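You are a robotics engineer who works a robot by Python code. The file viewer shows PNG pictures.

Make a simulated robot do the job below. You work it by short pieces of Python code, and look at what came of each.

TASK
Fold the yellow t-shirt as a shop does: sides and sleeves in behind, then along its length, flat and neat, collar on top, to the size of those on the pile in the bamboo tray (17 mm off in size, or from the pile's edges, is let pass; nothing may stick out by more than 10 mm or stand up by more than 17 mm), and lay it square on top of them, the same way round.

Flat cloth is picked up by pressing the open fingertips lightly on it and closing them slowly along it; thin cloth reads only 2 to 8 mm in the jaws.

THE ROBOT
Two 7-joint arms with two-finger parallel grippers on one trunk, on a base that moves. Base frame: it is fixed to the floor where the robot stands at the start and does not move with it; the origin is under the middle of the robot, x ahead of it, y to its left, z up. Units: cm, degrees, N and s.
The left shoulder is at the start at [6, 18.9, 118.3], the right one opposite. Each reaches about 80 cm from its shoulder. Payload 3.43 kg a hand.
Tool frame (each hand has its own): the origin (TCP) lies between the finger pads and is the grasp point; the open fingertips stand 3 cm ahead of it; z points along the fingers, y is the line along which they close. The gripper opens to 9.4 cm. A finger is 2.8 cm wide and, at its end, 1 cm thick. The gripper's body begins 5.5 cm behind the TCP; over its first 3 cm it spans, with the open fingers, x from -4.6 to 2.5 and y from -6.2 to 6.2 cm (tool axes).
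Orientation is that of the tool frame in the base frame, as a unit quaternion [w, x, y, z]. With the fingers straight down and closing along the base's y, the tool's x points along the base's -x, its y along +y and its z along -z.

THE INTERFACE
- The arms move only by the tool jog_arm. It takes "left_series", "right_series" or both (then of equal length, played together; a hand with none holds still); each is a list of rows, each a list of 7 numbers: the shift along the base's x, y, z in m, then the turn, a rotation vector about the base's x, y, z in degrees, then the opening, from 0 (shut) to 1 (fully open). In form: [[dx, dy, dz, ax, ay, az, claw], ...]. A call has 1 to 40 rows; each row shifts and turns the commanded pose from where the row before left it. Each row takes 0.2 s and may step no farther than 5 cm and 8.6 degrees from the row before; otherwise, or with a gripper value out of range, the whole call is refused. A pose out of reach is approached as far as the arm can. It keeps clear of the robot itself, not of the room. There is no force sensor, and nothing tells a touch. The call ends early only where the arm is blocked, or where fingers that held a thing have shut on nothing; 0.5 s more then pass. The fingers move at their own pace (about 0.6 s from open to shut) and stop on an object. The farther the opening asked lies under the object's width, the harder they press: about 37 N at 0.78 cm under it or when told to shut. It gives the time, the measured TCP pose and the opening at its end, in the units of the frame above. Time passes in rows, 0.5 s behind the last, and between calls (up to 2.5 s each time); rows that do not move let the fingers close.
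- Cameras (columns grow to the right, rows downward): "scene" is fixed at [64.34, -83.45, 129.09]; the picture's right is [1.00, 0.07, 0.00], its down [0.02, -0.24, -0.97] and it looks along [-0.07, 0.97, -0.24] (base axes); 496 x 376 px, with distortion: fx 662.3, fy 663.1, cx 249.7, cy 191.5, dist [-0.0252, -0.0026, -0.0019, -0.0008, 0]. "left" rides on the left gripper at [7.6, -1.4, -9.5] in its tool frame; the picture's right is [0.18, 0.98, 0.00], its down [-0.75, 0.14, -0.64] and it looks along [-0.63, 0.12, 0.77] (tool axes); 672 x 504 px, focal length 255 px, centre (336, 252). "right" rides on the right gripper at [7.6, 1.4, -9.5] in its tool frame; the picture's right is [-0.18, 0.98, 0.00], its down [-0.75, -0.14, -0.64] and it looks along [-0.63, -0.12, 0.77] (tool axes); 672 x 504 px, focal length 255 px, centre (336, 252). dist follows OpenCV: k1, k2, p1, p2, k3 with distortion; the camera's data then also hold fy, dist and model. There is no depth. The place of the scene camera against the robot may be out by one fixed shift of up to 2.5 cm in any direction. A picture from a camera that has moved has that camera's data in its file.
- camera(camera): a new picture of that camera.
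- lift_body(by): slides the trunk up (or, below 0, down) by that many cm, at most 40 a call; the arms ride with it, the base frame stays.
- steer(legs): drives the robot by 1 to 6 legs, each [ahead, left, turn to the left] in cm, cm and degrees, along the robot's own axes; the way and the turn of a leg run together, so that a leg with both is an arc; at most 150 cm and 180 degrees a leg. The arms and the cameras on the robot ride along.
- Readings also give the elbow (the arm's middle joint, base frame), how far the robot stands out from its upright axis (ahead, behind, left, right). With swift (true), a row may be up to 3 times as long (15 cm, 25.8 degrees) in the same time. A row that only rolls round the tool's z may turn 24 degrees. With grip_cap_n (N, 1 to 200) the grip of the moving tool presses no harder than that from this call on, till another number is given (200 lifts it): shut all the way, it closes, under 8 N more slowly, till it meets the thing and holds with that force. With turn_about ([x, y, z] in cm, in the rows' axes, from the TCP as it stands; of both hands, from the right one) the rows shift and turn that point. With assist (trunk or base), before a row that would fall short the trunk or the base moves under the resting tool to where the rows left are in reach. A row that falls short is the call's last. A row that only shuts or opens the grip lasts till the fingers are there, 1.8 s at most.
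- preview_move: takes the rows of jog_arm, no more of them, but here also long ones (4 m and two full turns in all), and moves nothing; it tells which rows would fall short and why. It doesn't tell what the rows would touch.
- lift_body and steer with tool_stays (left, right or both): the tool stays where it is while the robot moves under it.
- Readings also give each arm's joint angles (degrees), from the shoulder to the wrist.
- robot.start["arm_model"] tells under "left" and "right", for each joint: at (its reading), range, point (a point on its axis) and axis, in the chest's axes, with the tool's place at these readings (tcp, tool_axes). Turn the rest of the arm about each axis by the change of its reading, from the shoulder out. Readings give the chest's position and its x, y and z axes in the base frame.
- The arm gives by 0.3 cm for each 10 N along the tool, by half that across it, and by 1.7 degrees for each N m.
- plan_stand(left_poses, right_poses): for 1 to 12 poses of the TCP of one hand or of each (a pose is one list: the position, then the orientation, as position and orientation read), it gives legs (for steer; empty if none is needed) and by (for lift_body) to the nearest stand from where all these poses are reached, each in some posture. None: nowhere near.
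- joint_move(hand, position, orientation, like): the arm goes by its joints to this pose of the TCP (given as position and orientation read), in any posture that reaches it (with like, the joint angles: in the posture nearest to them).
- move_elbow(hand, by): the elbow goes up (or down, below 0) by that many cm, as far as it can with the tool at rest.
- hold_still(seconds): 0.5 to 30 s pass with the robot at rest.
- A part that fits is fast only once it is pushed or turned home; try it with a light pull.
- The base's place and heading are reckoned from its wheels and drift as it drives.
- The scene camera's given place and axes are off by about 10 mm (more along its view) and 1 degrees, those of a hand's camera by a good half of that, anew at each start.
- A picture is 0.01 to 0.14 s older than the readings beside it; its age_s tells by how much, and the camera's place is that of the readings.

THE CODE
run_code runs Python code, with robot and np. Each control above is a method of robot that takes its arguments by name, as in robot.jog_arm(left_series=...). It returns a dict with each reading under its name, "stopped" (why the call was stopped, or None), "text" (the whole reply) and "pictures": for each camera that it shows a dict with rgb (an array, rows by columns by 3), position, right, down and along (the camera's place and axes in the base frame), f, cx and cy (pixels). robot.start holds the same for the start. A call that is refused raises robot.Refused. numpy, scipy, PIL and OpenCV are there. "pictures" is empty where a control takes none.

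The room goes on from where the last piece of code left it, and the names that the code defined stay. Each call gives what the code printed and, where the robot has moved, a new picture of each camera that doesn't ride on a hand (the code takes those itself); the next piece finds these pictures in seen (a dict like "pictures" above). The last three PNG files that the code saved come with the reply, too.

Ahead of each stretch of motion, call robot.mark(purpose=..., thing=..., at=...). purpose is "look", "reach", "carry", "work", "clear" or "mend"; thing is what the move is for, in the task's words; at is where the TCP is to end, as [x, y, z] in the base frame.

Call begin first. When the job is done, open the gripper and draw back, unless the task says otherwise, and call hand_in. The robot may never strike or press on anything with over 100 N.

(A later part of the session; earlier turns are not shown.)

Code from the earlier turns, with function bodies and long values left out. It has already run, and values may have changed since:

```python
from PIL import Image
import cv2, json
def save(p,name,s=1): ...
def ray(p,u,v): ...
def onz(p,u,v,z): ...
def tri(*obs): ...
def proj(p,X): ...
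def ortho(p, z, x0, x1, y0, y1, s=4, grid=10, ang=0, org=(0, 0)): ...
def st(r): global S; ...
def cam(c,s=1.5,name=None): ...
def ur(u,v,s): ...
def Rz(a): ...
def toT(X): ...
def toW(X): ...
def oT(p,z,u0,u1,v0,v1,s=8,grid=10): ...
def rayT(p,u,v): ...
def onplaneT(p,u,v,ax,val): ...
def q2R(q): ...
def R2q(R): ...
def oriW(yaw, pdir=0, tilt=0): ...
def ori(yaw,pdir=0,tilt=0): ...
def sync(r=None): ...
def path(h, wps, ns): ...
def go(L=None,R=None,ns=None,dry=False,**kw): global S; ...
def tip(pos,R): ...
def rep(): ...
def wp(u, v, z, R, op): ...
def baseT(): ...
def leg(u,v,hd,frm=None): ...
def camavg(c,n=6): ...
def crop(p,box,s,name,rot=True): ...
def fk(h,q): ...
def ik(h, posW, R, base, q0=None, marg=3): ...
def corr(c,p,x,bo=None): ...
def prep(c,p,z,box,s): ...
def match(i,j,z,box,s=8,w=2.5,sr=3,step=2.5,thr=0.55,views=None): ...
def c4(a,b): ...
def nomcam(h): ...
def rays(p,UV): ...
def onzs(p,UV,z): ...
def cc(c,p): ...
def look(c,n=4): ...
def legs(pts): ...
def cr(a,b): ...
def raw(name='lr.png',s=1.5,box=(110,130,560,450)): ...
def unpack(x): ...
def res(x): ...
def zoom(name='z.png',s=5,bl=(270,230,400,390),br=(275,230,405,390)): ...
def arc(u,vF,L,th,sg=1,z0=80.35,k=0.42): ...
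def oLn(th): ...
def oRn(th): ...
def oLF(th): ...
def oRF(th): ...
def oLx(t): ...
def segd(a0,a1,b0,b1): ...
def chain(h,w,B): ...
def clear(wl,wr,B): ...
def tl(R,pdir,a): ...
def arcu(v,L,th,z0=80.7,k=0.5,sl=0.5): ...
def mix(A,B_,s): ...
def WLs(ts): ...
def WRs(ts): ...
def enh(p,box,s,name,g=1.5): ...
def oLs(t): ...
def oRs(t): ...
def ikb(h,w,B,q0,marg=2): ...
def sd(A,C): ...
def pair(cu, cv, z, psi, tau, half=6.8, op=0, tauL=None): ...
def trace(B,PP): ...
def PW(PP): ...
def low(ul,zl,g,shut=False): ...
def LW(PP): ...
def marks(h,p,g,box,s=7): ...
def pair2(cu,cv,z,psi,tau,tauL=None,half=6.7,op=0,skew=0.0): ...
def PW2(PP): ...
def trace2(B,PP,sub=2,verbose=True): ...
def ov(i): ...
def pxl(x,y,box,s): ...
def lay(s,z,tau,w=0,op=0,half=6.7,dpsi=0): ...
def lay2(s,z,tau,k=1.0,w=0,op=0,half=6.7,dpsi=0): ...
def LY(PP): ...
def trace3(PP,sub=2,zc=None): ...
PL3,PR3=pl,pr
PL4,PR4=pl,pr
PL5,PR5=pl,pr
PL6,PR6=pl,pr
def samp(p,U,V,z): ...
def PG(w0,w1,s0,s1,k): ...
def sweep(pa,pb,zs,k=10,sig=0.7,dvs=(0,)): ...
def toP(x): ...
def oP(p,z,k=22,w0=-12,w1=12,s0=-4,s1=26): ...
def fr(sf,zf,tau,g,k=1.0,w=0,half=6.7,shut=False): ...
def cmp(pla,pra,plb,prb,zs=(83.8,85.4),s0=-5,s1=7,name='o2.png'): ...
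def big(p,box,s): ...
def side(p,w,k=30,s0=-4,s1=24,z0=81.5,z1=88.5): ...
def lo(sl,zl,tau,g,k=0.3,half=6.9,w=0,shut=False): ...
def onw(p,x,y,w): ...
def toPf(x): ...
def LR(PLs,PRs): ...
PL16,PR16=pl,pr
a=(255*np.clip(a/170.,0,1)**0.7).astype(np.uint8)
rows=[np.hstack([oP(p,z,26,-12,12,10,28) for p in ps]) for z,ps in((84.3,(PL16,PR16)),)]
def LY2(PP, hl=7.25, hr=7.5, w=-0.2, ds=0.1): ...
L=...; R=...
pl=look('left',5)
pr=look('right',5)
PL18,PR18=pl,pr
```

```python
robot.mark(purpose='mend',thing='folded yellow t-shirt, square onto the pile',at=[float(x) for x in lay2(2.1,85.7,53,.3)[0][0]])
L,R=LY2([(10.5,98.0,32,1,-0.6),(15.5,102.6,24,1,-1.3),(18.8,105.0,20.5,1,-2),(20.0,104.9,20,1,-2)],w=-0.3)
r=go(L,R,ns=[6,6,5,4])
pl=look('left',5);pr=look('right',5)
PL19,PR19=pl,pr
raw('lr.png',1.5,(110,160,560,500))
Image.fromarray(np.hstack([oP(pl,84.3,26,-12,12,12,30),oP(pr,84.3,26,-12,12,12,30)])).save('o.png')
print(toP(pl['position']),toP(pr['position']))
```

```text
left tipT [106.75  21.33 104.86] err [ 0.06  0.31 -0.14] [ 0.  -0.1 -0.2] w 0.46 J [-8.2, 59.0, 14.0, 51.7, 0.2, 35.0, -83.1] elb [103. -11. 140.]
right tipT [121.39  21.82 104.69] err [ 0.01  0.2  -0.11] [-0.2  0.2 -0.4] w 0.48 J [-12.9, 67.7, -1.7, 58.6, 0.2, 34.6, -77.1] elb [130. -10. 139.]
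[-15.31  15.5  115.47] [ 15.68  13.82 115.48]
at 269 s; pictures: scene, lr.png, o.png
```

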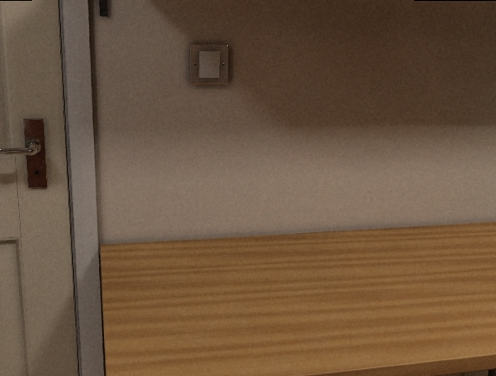

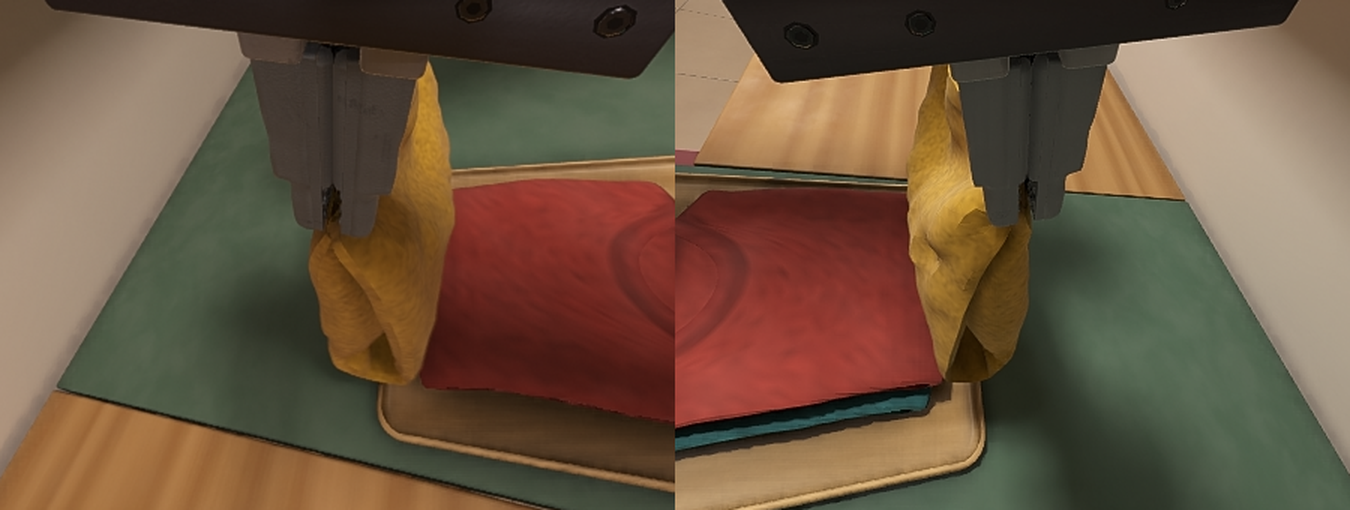

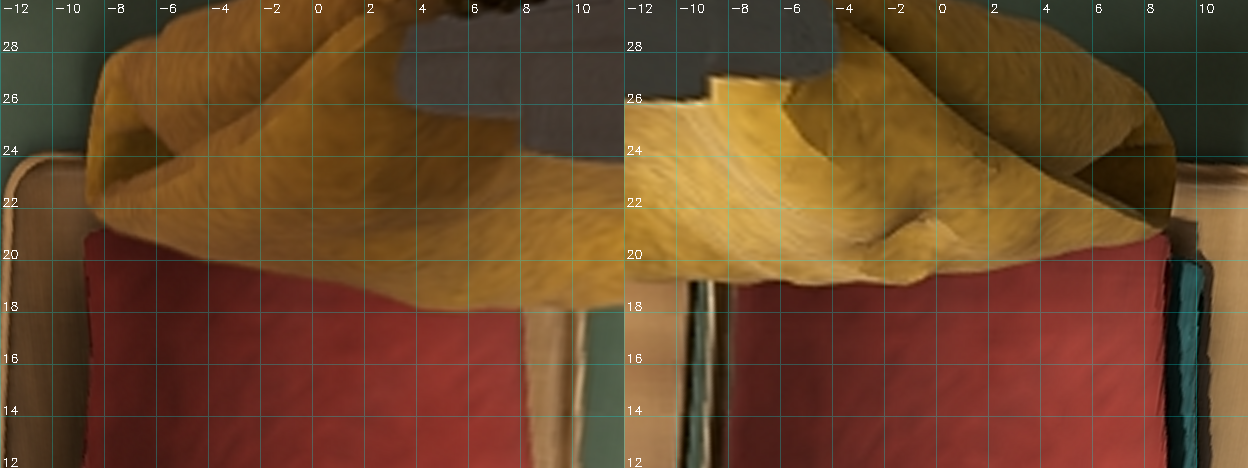

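```python
L,R=LY2([(20.1,102.8,20,1,-0.5),(16.0,100.2,24,1,-0.3),(11.3,96.8,32,1,0),(6.5,92.0,42,0.75,0)],w=-0.3)
r=go(L,R,ns=[5,5,5,5])
pl=look('left',5);pr=look('right',5)
PL20,PR20=pl,pr
raw('lr.png',1.5,(110,160,560,500))
Image.fromarray(np.hstack([oP(pl,84.3,26,-12,12,-4,30),oP(pr,84.3,26,-12,12,-4,30)])).save('o.png')
Image.fromarray(np.vstack([side(p,-9.2,40,-2,28,81.5,90.5) for p in(PL18,PL20)]+[side(p,9.2,40,-2,28,81.5,90.5) for p in(PR18,PR20)])).save('sl.png')
print(toP(pl['position']),toP(pr['position']))
```

```text
left tipT [107.6    7.61  91.95] err [ 0.06  0.32 -0.15] [-0.1 -0.2 -0.2] w 0.46 J [-12.4, 46.8, 48.6, 79.3, 4.7, -37.1, -83.6] elb [105. -14. 136.]
right tipT [122.32   8.54  91.8 ] err [ 0.14  0.15 -0.1 ] [ 0.   0.3 -0.3] w 0.48 J [-17.5, 58.5, 27.6, 91.3, 5.5, -40.2, -82.0] elb [128. -12. 136.]
[-15.86  -1.77  99.48] [16.5  -2.6  99.32]
at 275 s; pictures: scene, lr.png, o.png, sl.png
```

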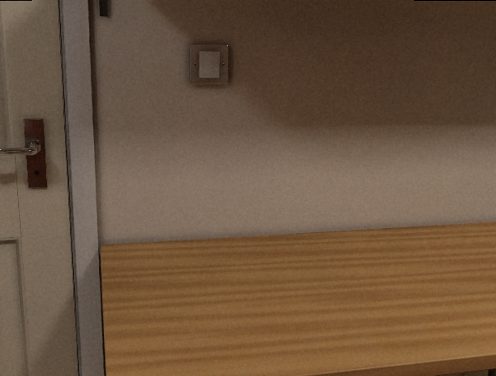

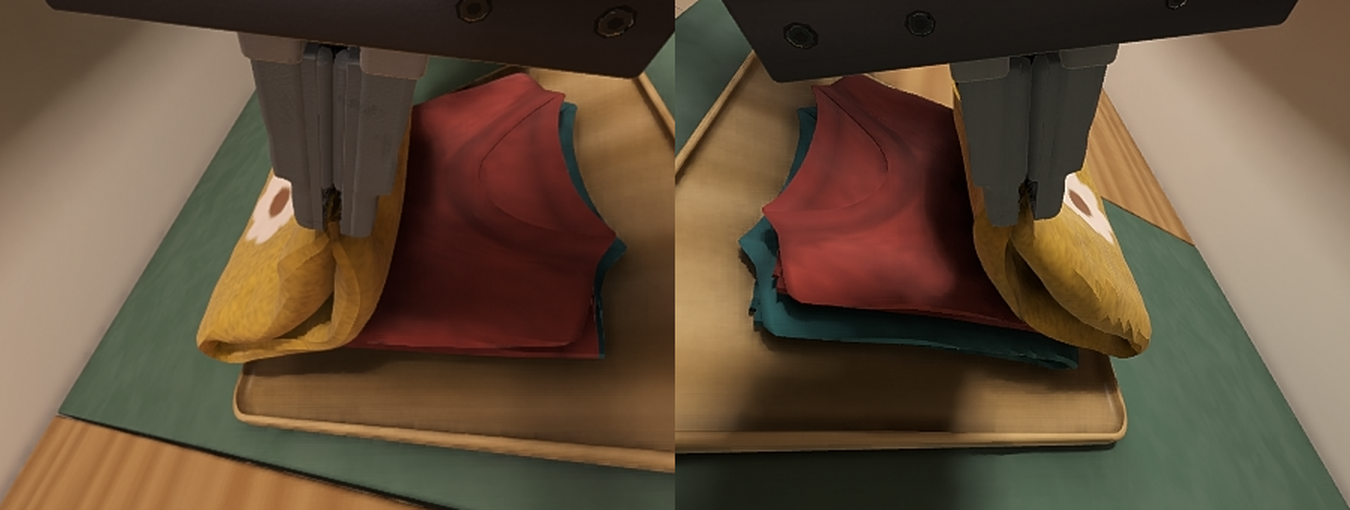

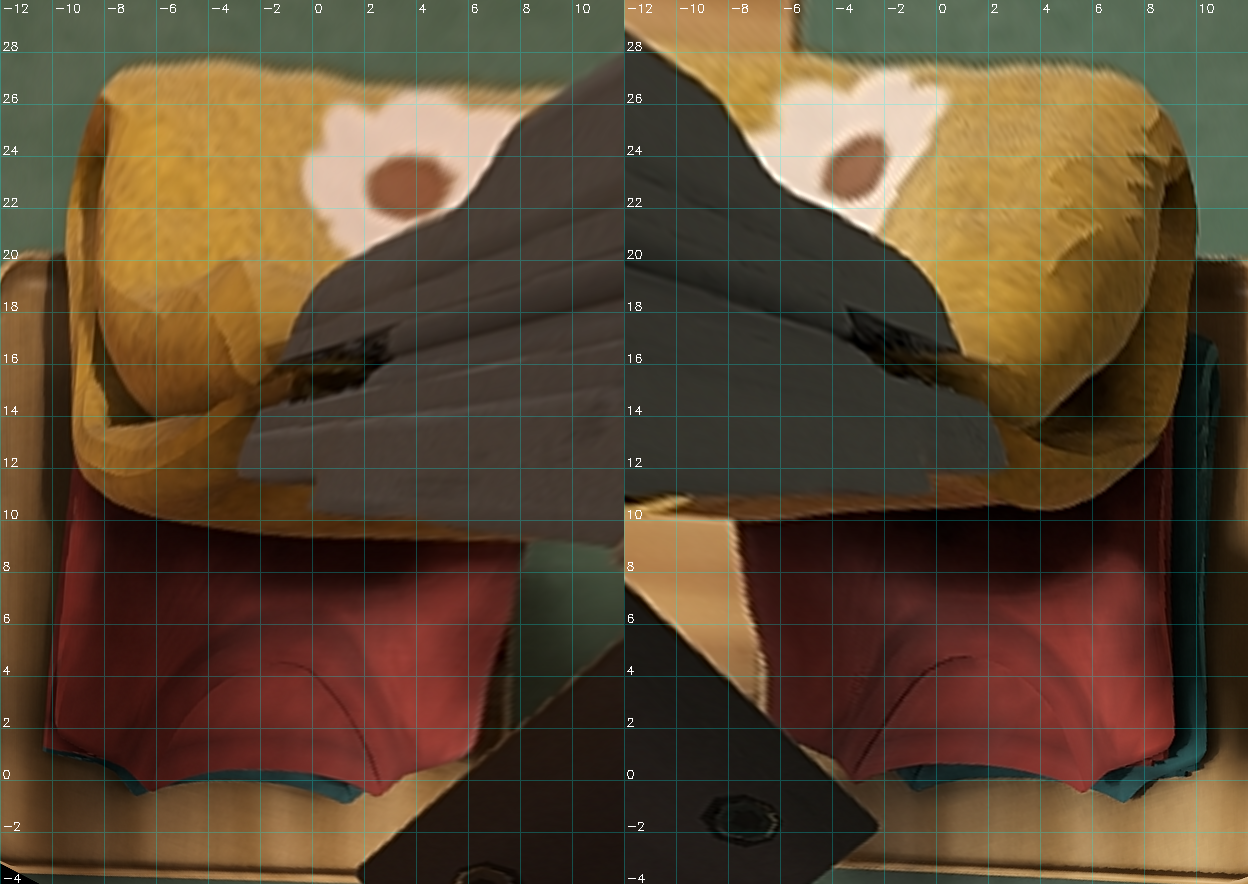

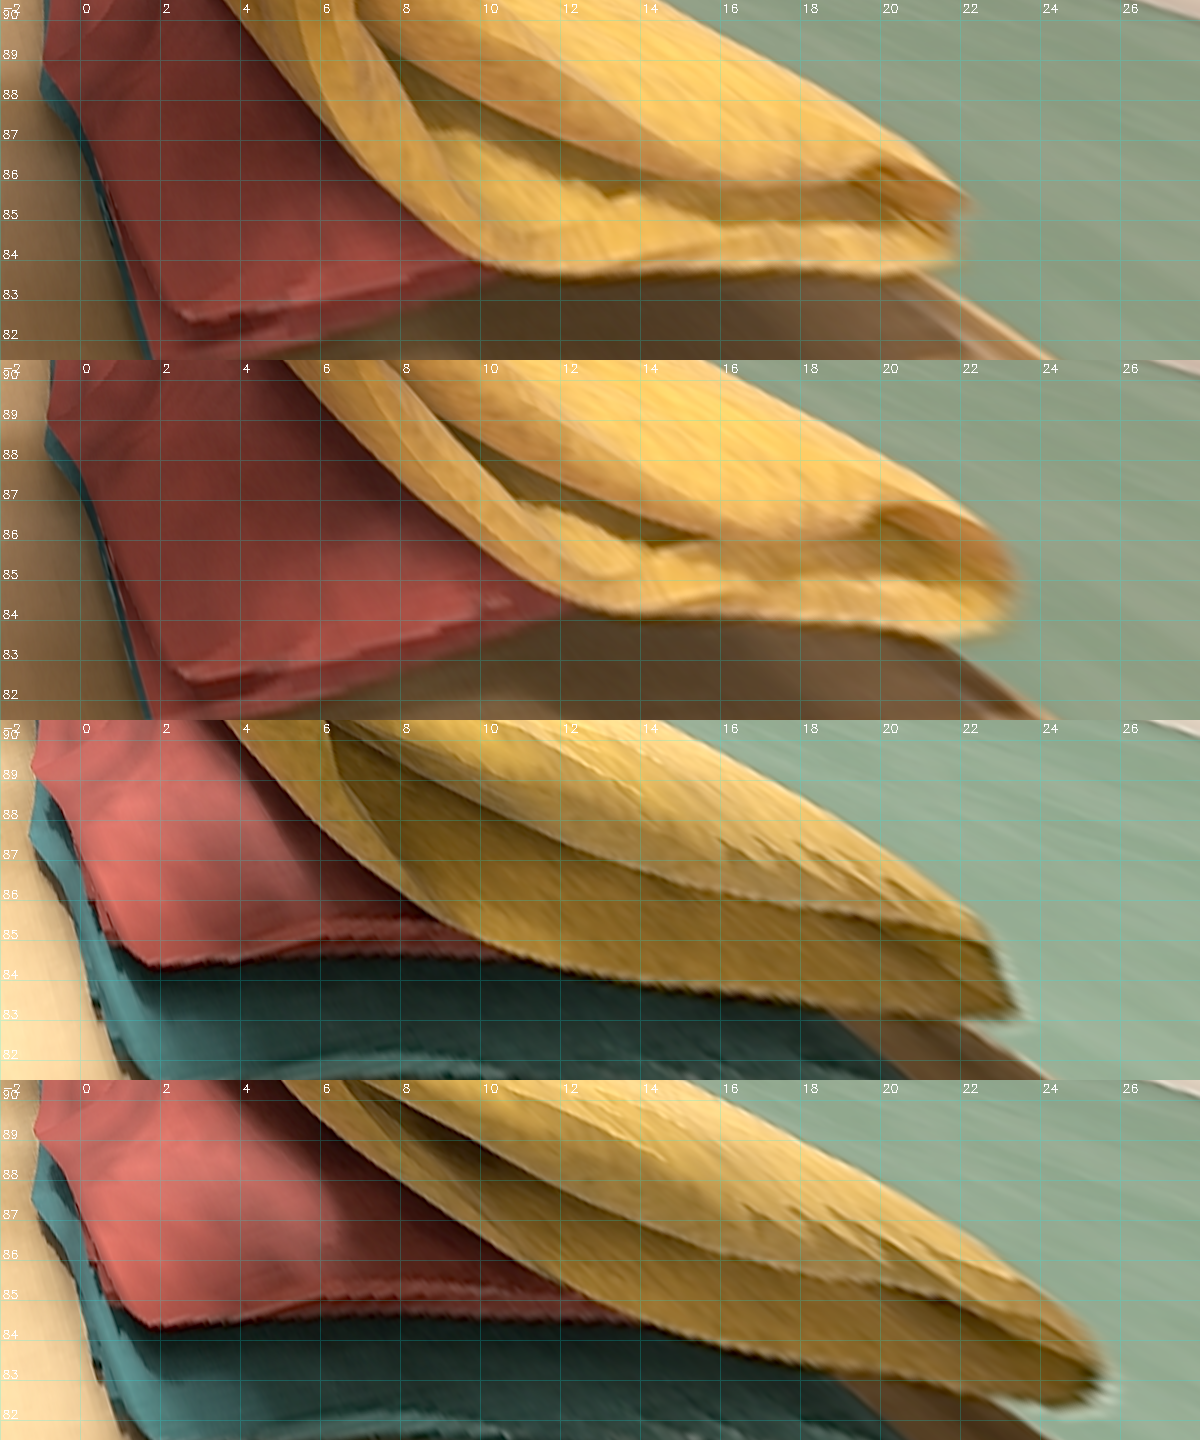

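```python
robot.mark(purpose='carry',thing='folded yellow t-shirt, square onto the pile',at=[float(x) for x in lay2(2.1,85.7,53,.3)[0][0]])
L,R=LY2([(3.4,88.5,49,0.45,0),(2.1,85.8,53,0.25,0)],w=-0.3)
r=go(L,R,ns=[5,5])
pl=look('left',5);pr=look('right',5)
PL21,PR21=pl,pr
Image.fromarray(np.hstack([big(pl,(180,170,450,450),2.6),big(pr,(225,170,495,450),2.6)])).save('z.png')
def flower(pl,pr):
    o=[]
    for p in(pl,pr):
        a=p['rgb'].astype(float);white=((a[...,2]>0.62*a[...,0])&(a[...,0]>150)).astype(np.uint8)
        br=((a[...,1]<0.62*a[...,0])&(a[...,2]>0.25*a[...,0])&(a[...,0]>80)).astype(np.uint8)
        n,lab,stt,cen=cv2.connectedComponentsWithStats(br);best=None
        for i in range(1,n):
            if 15<stt[i,4]<1500:
                m=(lab==i).astype(np.uint8);ring=cv2.dilate(m,np.ones((7,7)))-cv2.dilate(m,np.ones((3,3)));f=white[ring>0].mean()
                if best is None or f>best[0]:best=(f,cen[i],stt[i,4])
        o.append(best)
    x,e=tri((pl,*o[0][1]),(pr,*o[1][1]));return toP(x),e,[(round(b[0],2),int(b[2])) for b in o]
for a,b in((PL4,PR4),(PL5,PR5),(PL6,PR6),(PL20,PR20),(PL21,PR21)):print(flower(a,b))
```

```text
left tipT [107.78   3.19  85.79] err [ 0.    0.28 -0.09] [-0.4  0.   0. ] w 0.46 J [-19.4, 63.9, 53.2, 71.3, 15.9, -60.9, -85.2] elb [108. -15. 127.]
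right tipT [122.51   4.22  85.63] err [ 0.04  0.22 -0.05] [-0.3  0.  -0.1] w 0.48 J [-25.0, 75.7, 29.2, 86.0, 17.4, -63.3, -83.3] elb [124. -13. 127.]
(array([-5.45, -6.63, 81.76]), [9.07, 9.07], [(np.float64(0.0), 493), (np.float64(0.63), 1180)])
(array([ -5.42, -10.75,  83.31]), [10.61, 10.61], [(np.float64(0.0), 304), (np.float64(0.32), 463)])
(array([ 0.31, 15.1 , 86.45]), [0.16, 0.16], [(np.float64(0.96), 173), (np.float64(0.92), 153)])
(array([ 2.05,  8.03, 85.38]), [9.08, 9.08], [(np.float64(0.73), 76), (np.float64(0.0), 21)])
(array([-6.9 , -8.04, 83.97]), [10.59, 10.59], [(np.float64(0.0), 29), (np.float64(0.56), 975)])
at 279 s; pictures: scene, z.png
```

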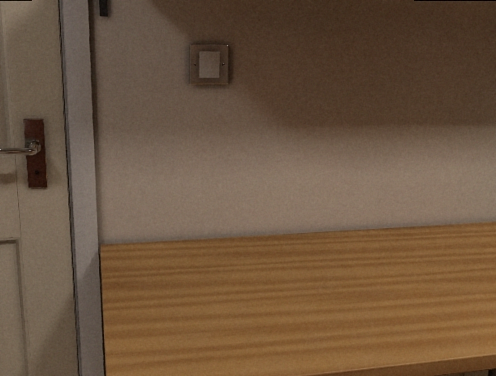

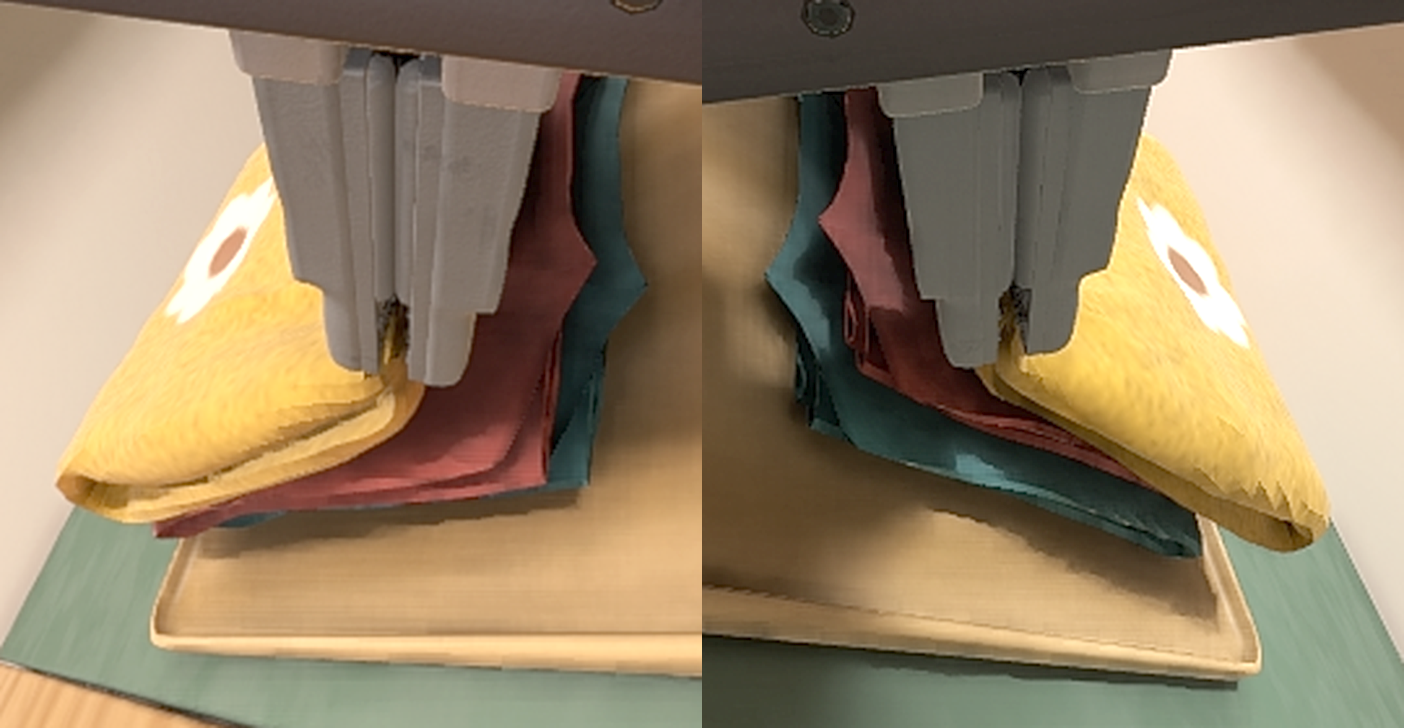

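```python
def fl2(pl,pr,a,b):
    o=[]
    for p,(x,y) in((pl,a),(pr,b)):
        im=p['rgb'].astype(float);x0,y0=int(round(x)),int(round(y));sub=im[y0-14:y0+15,x0-14:x0+15]
        m=((sub[...,1]<0.68*sub[...,0])&(sub[...,2]>0.25*sub[...,0])).astype(np.uint8)
        n,lab,stt,cen=cv2.connectedComponentsWithStats(m);i=lab[14,14]
        o.append((cen[i][0]+x0-14,cen[i][1]+y0-14) if i>0 else (x,y))
    x,e=tri((pl,*o[0]),(pr,*o[1]));return toP(x),e
print('now',fl2(PL21,PR21,pxl(228,251,(180,170),2.6),pxl(1186-702,270,(225,170),2.6)))
print('first lay, held',fl2(PL4,PR4,pxl(267,222,(190,210),3.2),pxl(1081-672,218,(275,210),3.2)))
print('first lay, free',fl2(PL5,PR5,pxl(203,374,(190,180),3.2),pxl(1134-672,361,(275,180),3.2)))
Image.fromarray(np.vstack([side(p,-9.2,40,-2,28,81,88) for p in(PL4,PL21)]+[side(p,9.4,40,-2,28,81,88) for p in(PR4,PR21)])).save('sl.png')
a=marks('left',PL21,-.5,(285,250,385,395),7);b=marks('right',PR21,-.5,(290,250,390,395),7)
Image.fromarray(np.hstack([a,b])).save('z2.png')
```

```text
now (array([ 0.81, 15.39, 87.02]), [0.06, 0.06])
first lay, held (array([ 0.42, 14.35, 86.91]), [0.1, 0.1])
first lay, free (array([ 0.25, 14.81, 86.8 ]), [0.11, 0.11])
at 279 s; pictures: sl.png, z2.png
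```

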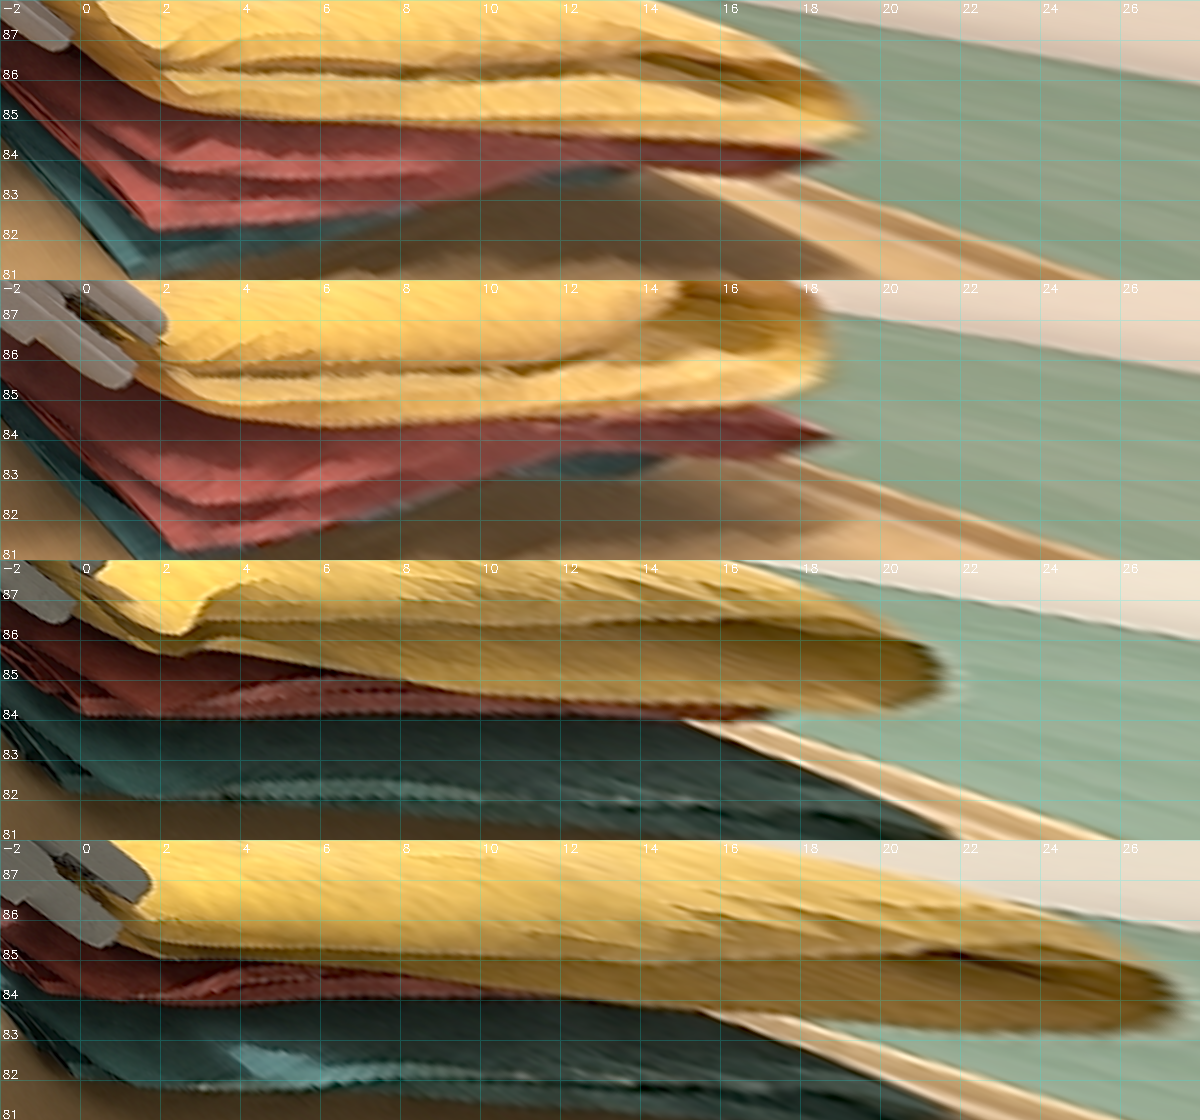

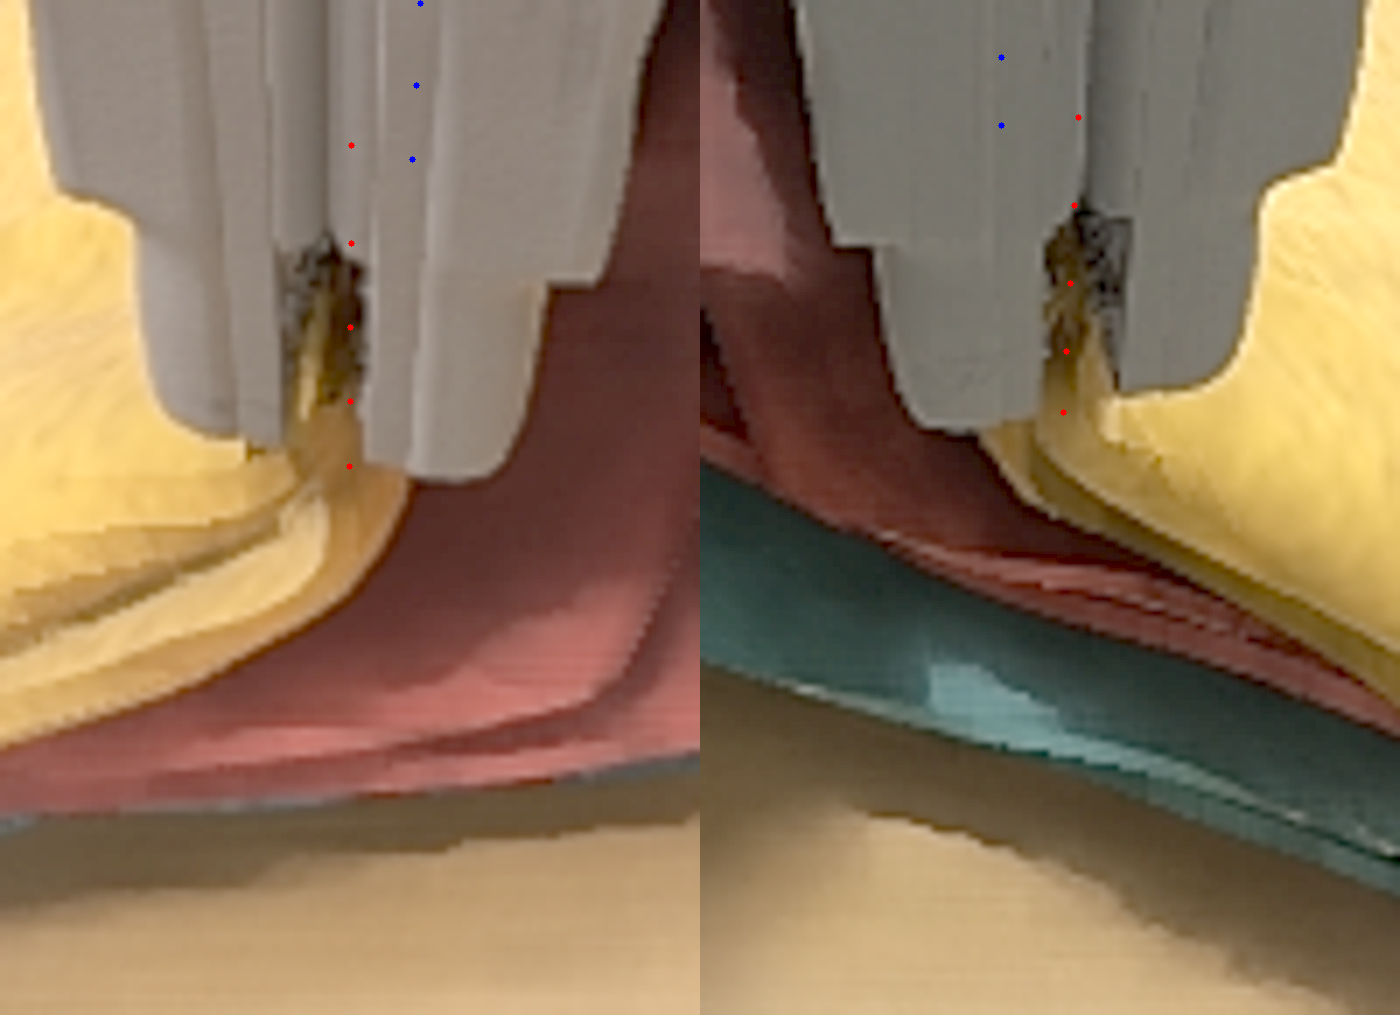

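```python
L,R=LY2([(1.55,85.4,53,0.25,0)],w=-0.35)
r=go(L,R,ns=[3])
robot.mark(purpose='clear',thing='folded yellow t-shirt',at=[float(x) for x in lay2(0,101,36,1)[0][0]])
L,R=LY2([(2.1,86.15,53,0.25,0,0.25),(2.1,86.15,53,0.25,0,0.25),(-2.0,86.2,53,0.25,0,0.25),(-3.8,89,50,0.35,0,0.5),(-2.5,95,43,0.6,0,1.0),(0.5,101,33,1,0,1.0)],w=-0.35)
r=go(L,R,ns=[3,1,6,3,4,5])
pl=look('left',6);pr=look('right',6)
PL22,PR22=pl,pr
Image.fromarray(np.hstack([oP(pl,84.5,26),oP(pr,84.5,26)])).save('o.png')
crop(pl,(200,230,510,460),4.2,'l.png');crop(pr,(170,230,480,460),4.2,'r.png')
print(toP(pl['position']),toP(pr['position']))
```

```text
left tipT [107.85   2.62  85.39] err [ 0.09  0.29 -0.1 ] [-0.3  0.1 -0.1] w 0.46 J [-19.9, 64.6, 53.6, 71.0, 16.2, -61.7, -84.9] elb [108. -15. 127.]
right tipT [122.51   3.69  85.18] err [ 0.04  0.24 -0.11] [-0.2 -0.  -0.2] w 0.48 J [-25.5, 76.5, 29.6, 85.7, 17.7, -64.1, -82.9] elb [124. -13. 127.]
left tipT [107.88   1.64 100.96] err [ 0.03  0.33 -0.14] [ 0.   0.1 -0.3] w 9.36 J [-12.5, 26.0, 44.5, 102.3, -0.2, -26.8, -78.4] elb [104. -18. 147.]
right tipT [122.66   2.67 100.83] err [ 0.12  0.28 -0.07] [-0.   0.  -0.3] w 9.38 J [-17.7, 39.9, 22.9, 112.9, -0.2, -29.8, -76.0] elb [129. -15. 147.]
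[-16.24  -6.36 109.5 ] [ 16.88  -6.97 109.47]
at 288 s; pictures: scene, o.png, l.png, r.png
```

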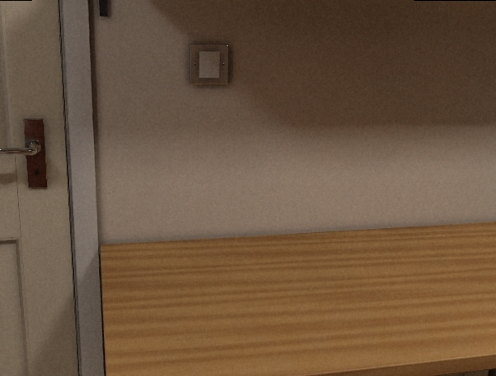

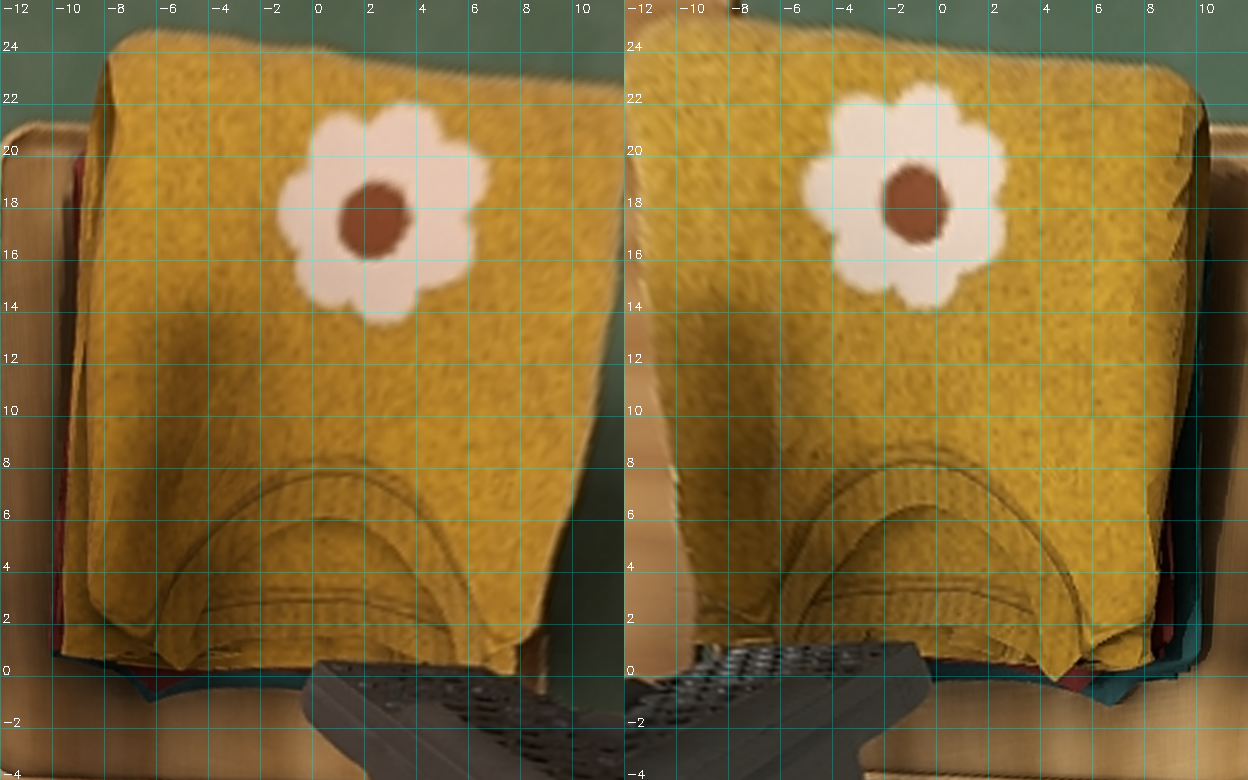

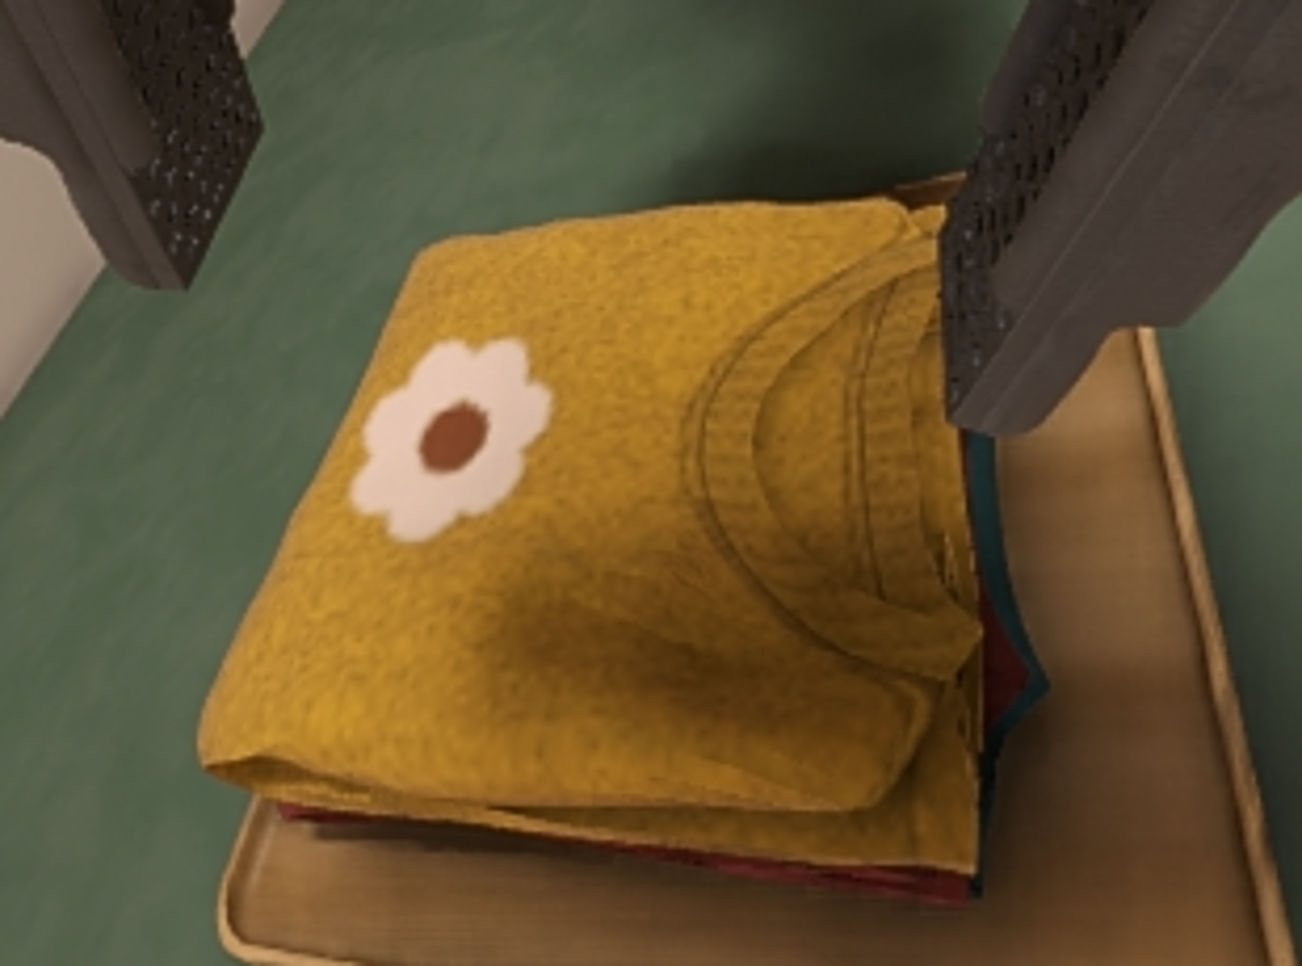

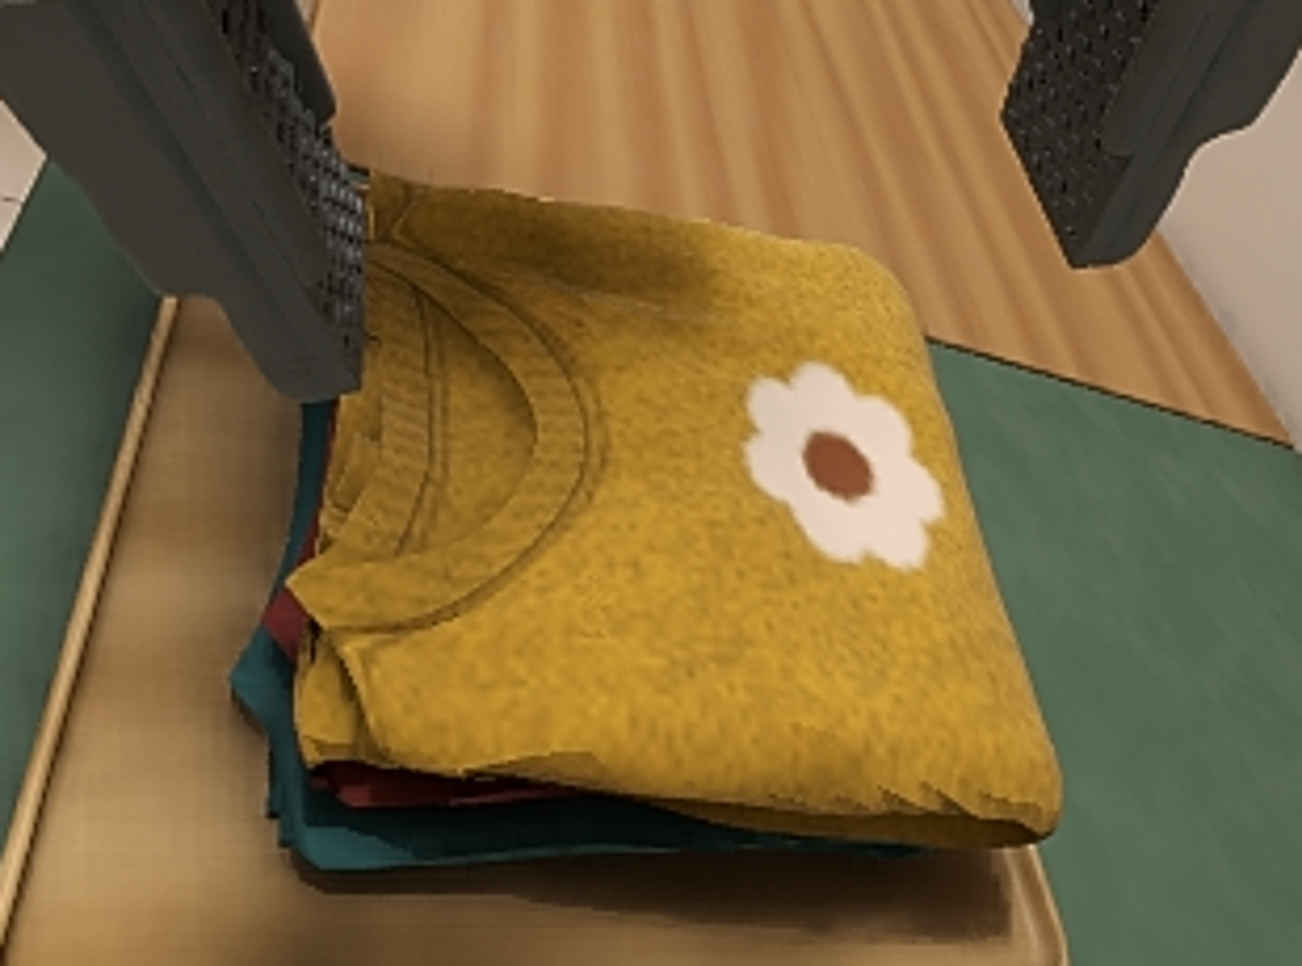

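```python
def hmap(pa,pb,show=True):
    zs=np.arange(83,89.5,0.1)
    C,U,V,w,s=sweep(pa,pb,zs,10,0.6,(0.25,0.35,0.45,0.55,0.65))
    Cm=C.max(0);Z=zs[Cm.argmax(0)];Q=Cm.max(0)
    if show:
        print('   ',' '.join('%5d'%ww for ww in(-8,-7,-6,-4,-2,0,2,4,6,7,8,9)))
        for ss in (22,21,20,19,18,16,14,12,10,8,6,4,2):
            i=int((26-ss)*10);print('%3d'%ss,' '.join(('%5.1f'%Z[i,int((ww+12)*10)] if Q[i,int((ww+12)*10)]>0.4 else '   . ') for ww in(-8,-7,-6,-4,-2,0,2,4,6,7,8,9)))
    return Z,Q
Z,Q=hmap(PL22,PR22)
bl=(200,230);br=(170,230)
print('flower',fl2(PL22,PR22,pxl(453,437,bl,4.2),pxl(839,465,br,4.2)))
for k,a,b in(('collar apex',(752,440),(537,440)),('R shoulder notch',(918,232),(330,634)),('far right corner',(425,250),(1060,810)),('far left corner',(200,750),(860,250))):
    x,e=tri((PL22,*pxl(*a,bl,4.2)),(PR22,*pxl(*b,br,4.2)));print(k,toP(x),e)
def toP2(p,xy,box,s,z): return toP(onz(p,*pxl(*xy,box,s),z))
print('L fold hole',[toP2(PL22,(205,767),bl,4.2,z) for z in(85,85.5,86)],'R fold hole',[toP2(PR22,(1050,830),br,4.2,z) for z in(84,84.5,85)])
print('L hole stereo',[ (toP(x),e) for x,e in [tri((PL22,*pxl(205,767,bl,4.2)),(PL21,*pxl(58,485,(180,170),2.6)))]])
print('R hole stereo',[ (toP(x),e) for x,e in [tri((PR22,*pxl(1052,828,br,4.2)),(PR21,*pxl(1318-702,532,(225,170),2.6)))]])
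```

```text
-8    -7    -6    -4    -2     0     2     4     6     7     8     9
 22  87.1  87.2  86.7  86.7  86.6  86.3  86.0  85.8  85.7  85.6  85.6  85.5
 21  87.3  87.6  87.6  87.5  87.3  87.1  86.8  86.6  86.5  86.4  86.3  86.3
 20  88.8  88.4  88.4  88.1  88.2  87.5  87.4  87.4  87.3  87.2  87.1  86.9
 19  89.4  89.4  87.7  87.6  88.7  87.2  87.2  88.2  88.1  88.0  87.7  87.2
 18  87.6  87.7  87.7  87.6  87.3  87.3  87.3  89.0  88.9  87.3  87.3  89.1
 16    .   87.6  87.5  87.4  87.1  86.7  86.8  87.2  87.2  87.1    .     . 
 14    .   87.3  87.3  87.2  86.8  86.7  89.4  87.0  87.0  87.0  87.0    . 
 12    .   87.0  87.0  86.9  86.7  86.7  86.8  86.9  86.9  86.9  87.0    . 
 10    .   86.7  86.8  84.9  86.4  86.5    .   86.7  86.6  86.6    .   85.7
  8    .     .   84.9    .   86.1  85.7  85.9  86.3  86.4  86.5    .   85.5
  6  86.1  86.1  85.4  83.1  85.2  85.4  85.6  85.6  86.0    .     .   85.3
  4    .     .   84.9  84.8  84.4  84.5  85.2  85.3  85.1    .   85.0  85.0
  2  84.8  84.7  84.8  85.0    .   87.2  85.1  85.6  85.2    .   84.9  84.9
flower (array([ 0.82, 15.7 , 86.66]), [0.18, 0.18])
collar apex [ 0.28  6.11 84.99] [0.18, 0.18]
R shoulder notch [ 6.06  0.67 85.39] [0.03, 0.03]
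far right corner [10.24 20.39 86.34] [0.13, 0.13]
far left corner [-8.61 19.96 87.7 ] [0.24, 0.24]
L fold hole [array([-8.05, 23.14, 85.  ]), array([-8.22, 22.54, 85.5 ]), array([-8.38, 21.94, 86.  ])] R fold hole [array([10.04, 22.63, 84.  ]), array([10.17, 22.05, 84.5 ]), array([10.31, 21.46, 85.  ])]
L hole stereo [(array([-8.83, 19.54, 87.97]), [0.22, 0.22])]
R hole stereo [(array([10.5 , 19.93, 86.4 ]), [0.14, 0.14])]
at 288 s; pictures: none, as the robot has not moved
```

```python
PP=[(11,95,29,1,0.4,0.45,6.9,0),(19.3,89.5,25,1,0.8,0,6.6,0),(19.5,84.5,25,1,0.8,0,6.6,0)]
trace3([(0.5,101,33,1,-0.35,1,7.3,0)]+PP,2)
robot.mark(purpose='work',thing='fold of the yellow t-shirt, to lie flat and square',at=[float(x) for x in lay2(*PP[-1])[0][0]])
L,R=LY(PP)
r=go(L,R,ns=[6,6,7])
pl=look('left',5);pr=look('right',5)
PL23,PR23=pl,pr
raw('lr.png',1.3,(60,130,610,480))
Image.fromarray(np.hstack([oP(pl,83.5,26,-14,10,2,26),oP(pr,83.5,26,-10,14,2,26)])).save('o.png')
print(toP(pl['position']),toP(pr['position']))
```

```text
[0.5, 101.0, 33.0, 1.0, -0.4, 1.0, 7.3, 0.0] 0.0 0.0 [-12, 26, 45, 102, 0, -27, -78] [-18, 40, 23, 113, 0, -30, -76] [8.0, 9.0]
[5.8, 98.0, 31.0, 1.0, 0.0, 0.7, 7.1, 0.0] 0.0 0.0 [-12, 38, 39, 89, 0, -18, -78] [-16, 50, 18, 100, 0, -20, -77] [7.0, 8.0]
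[11.0, 95.0, 29.0, 1.0, 0.4, 0.4, 6.9, 0.0] 0.0 0.0 [-11, 51, 32, 75, -1, -8, -78] [-15, 61, 13, 86, 0, -9, -79] [6.0, 7.0]
[15.2, 92.2, 27.0, 1.0, 0.6, 0.2, 6.8, 0.0] 0.0 0.0 [-10, 63, 25, 62, 3, 2, -82] [-14, 72, 8, 71, -2, 2, -77] [5.0, 6.0]
[19.3, 89.5, 25.0, 1.0, 0.8, 0.0, 6.6, 0.0] 0.0 0.0 [-10, 80, 14, 45, 0, 15, -80] [-13, 88, 0, 51, 0, 16, -79] [5.0, 5.0]
[19.4, 87.0, 25.0, 1.0, 0.8, 0.0, 6.6, 0.0] 0.0 0.0 [-10, 86, 12, 40, 0, 16, -80] [-13, 94, -2, 45, 0, 17, -79] [5.0, 5.0]
[19.5, 84.5, 25.0, 1.0, 0.8, 0.0, 6.6, 0.0] 0.0 0.0 [-10, 94, 8, 35, 0, 18, -80] [-13, 101, -4, 38, 0, 20, -79] [5.0, 5.0]
left tipT [108.51  20.86  84.39] err [ 0.02  0.37 -0.11] [-0.   0.  -0.3] w 0.0 J [-9.9, 99.6, -8.8, 48.0, 0.3, 15.6, -80.3] elb [104. -10. 124.]
right tipT [121.67  21.6   84.4 ] err [ 0.03  0.31 -0.1 ] [-0.1  0.  -0.2] w 0.0 J [-12.8, 100.1, -3.6, 37.7, 0.1, 20.2, -79.7] elb [130.  -9. 122.]
[-13.86  13.91  94.24] [16.17 13.01 94.66]
at 292 s; pictures: scene, lr.png, o.png
```

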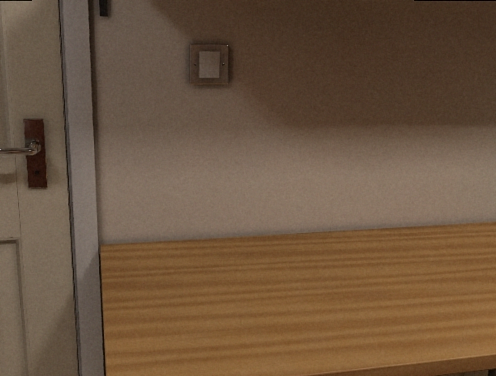

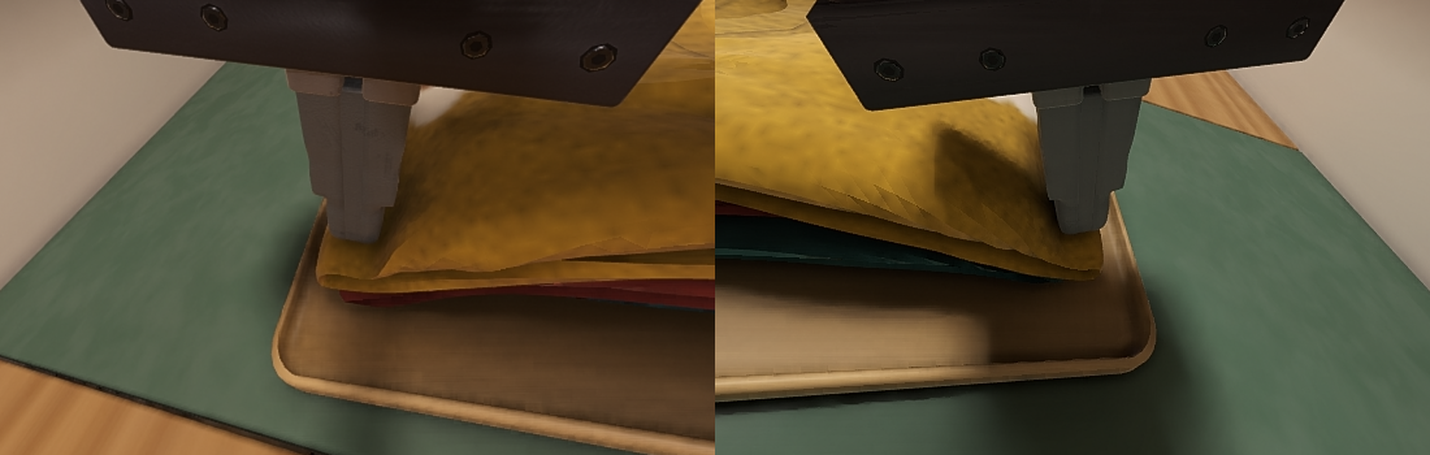

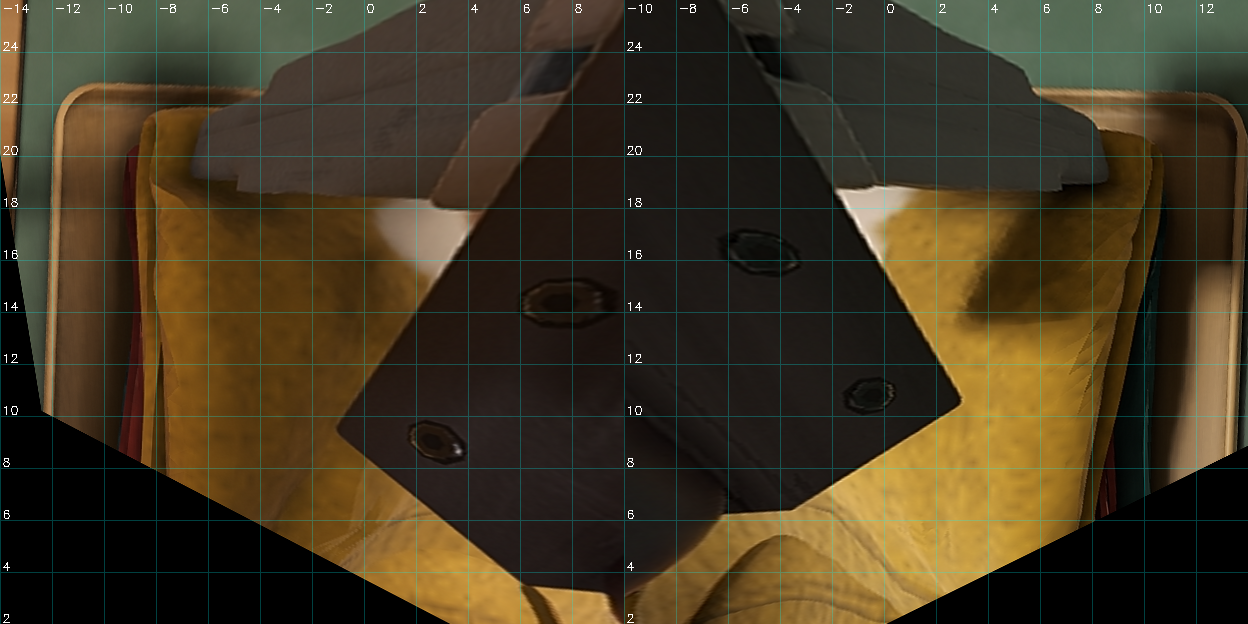

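```python
L,R=LY([(19.5,84.0,25,1,0.75,0,6.6,0),(19.5,84.0,25,1,-0.25,0,6.6,0)])
r=go(L,R,ns=[2,5])
pl=look('left',5);pr=look('right',5)
PL24,PR24=pl,pr
raw('lr.png',1.3,(60,130,610,480))
Image.fromarray(np.vstack([np.hstack([oP(a,82.8,26,-14,10,8,26),oP(b,82.8,26,-10,14,8,26)]) for a,b in((PL23,PR23),(PL24,PR24))])).save('o.png')
```

```text
left tipT [107.48  20.82  83.91] err [ 0.03  0.39 -0.09] [ 0.1  0.1 -0.5] w 0.0 J [-8.9, 100.1, -8.5, 47.7, 0.4, 15.1, -81.5] elb [104. -10. 124.]
right tipT [120.62  21.55  83.84] err [ 0.03  0.32 -0.16] [-0.1  0.1 -0.4] w 0.0 J [-13.7, 103.1, -4.8, 34.2, -0.1, 21.8, -78.4] elb [129. -10. 121.]
at 294 s; pictures: scene, lr.png, o.png
```

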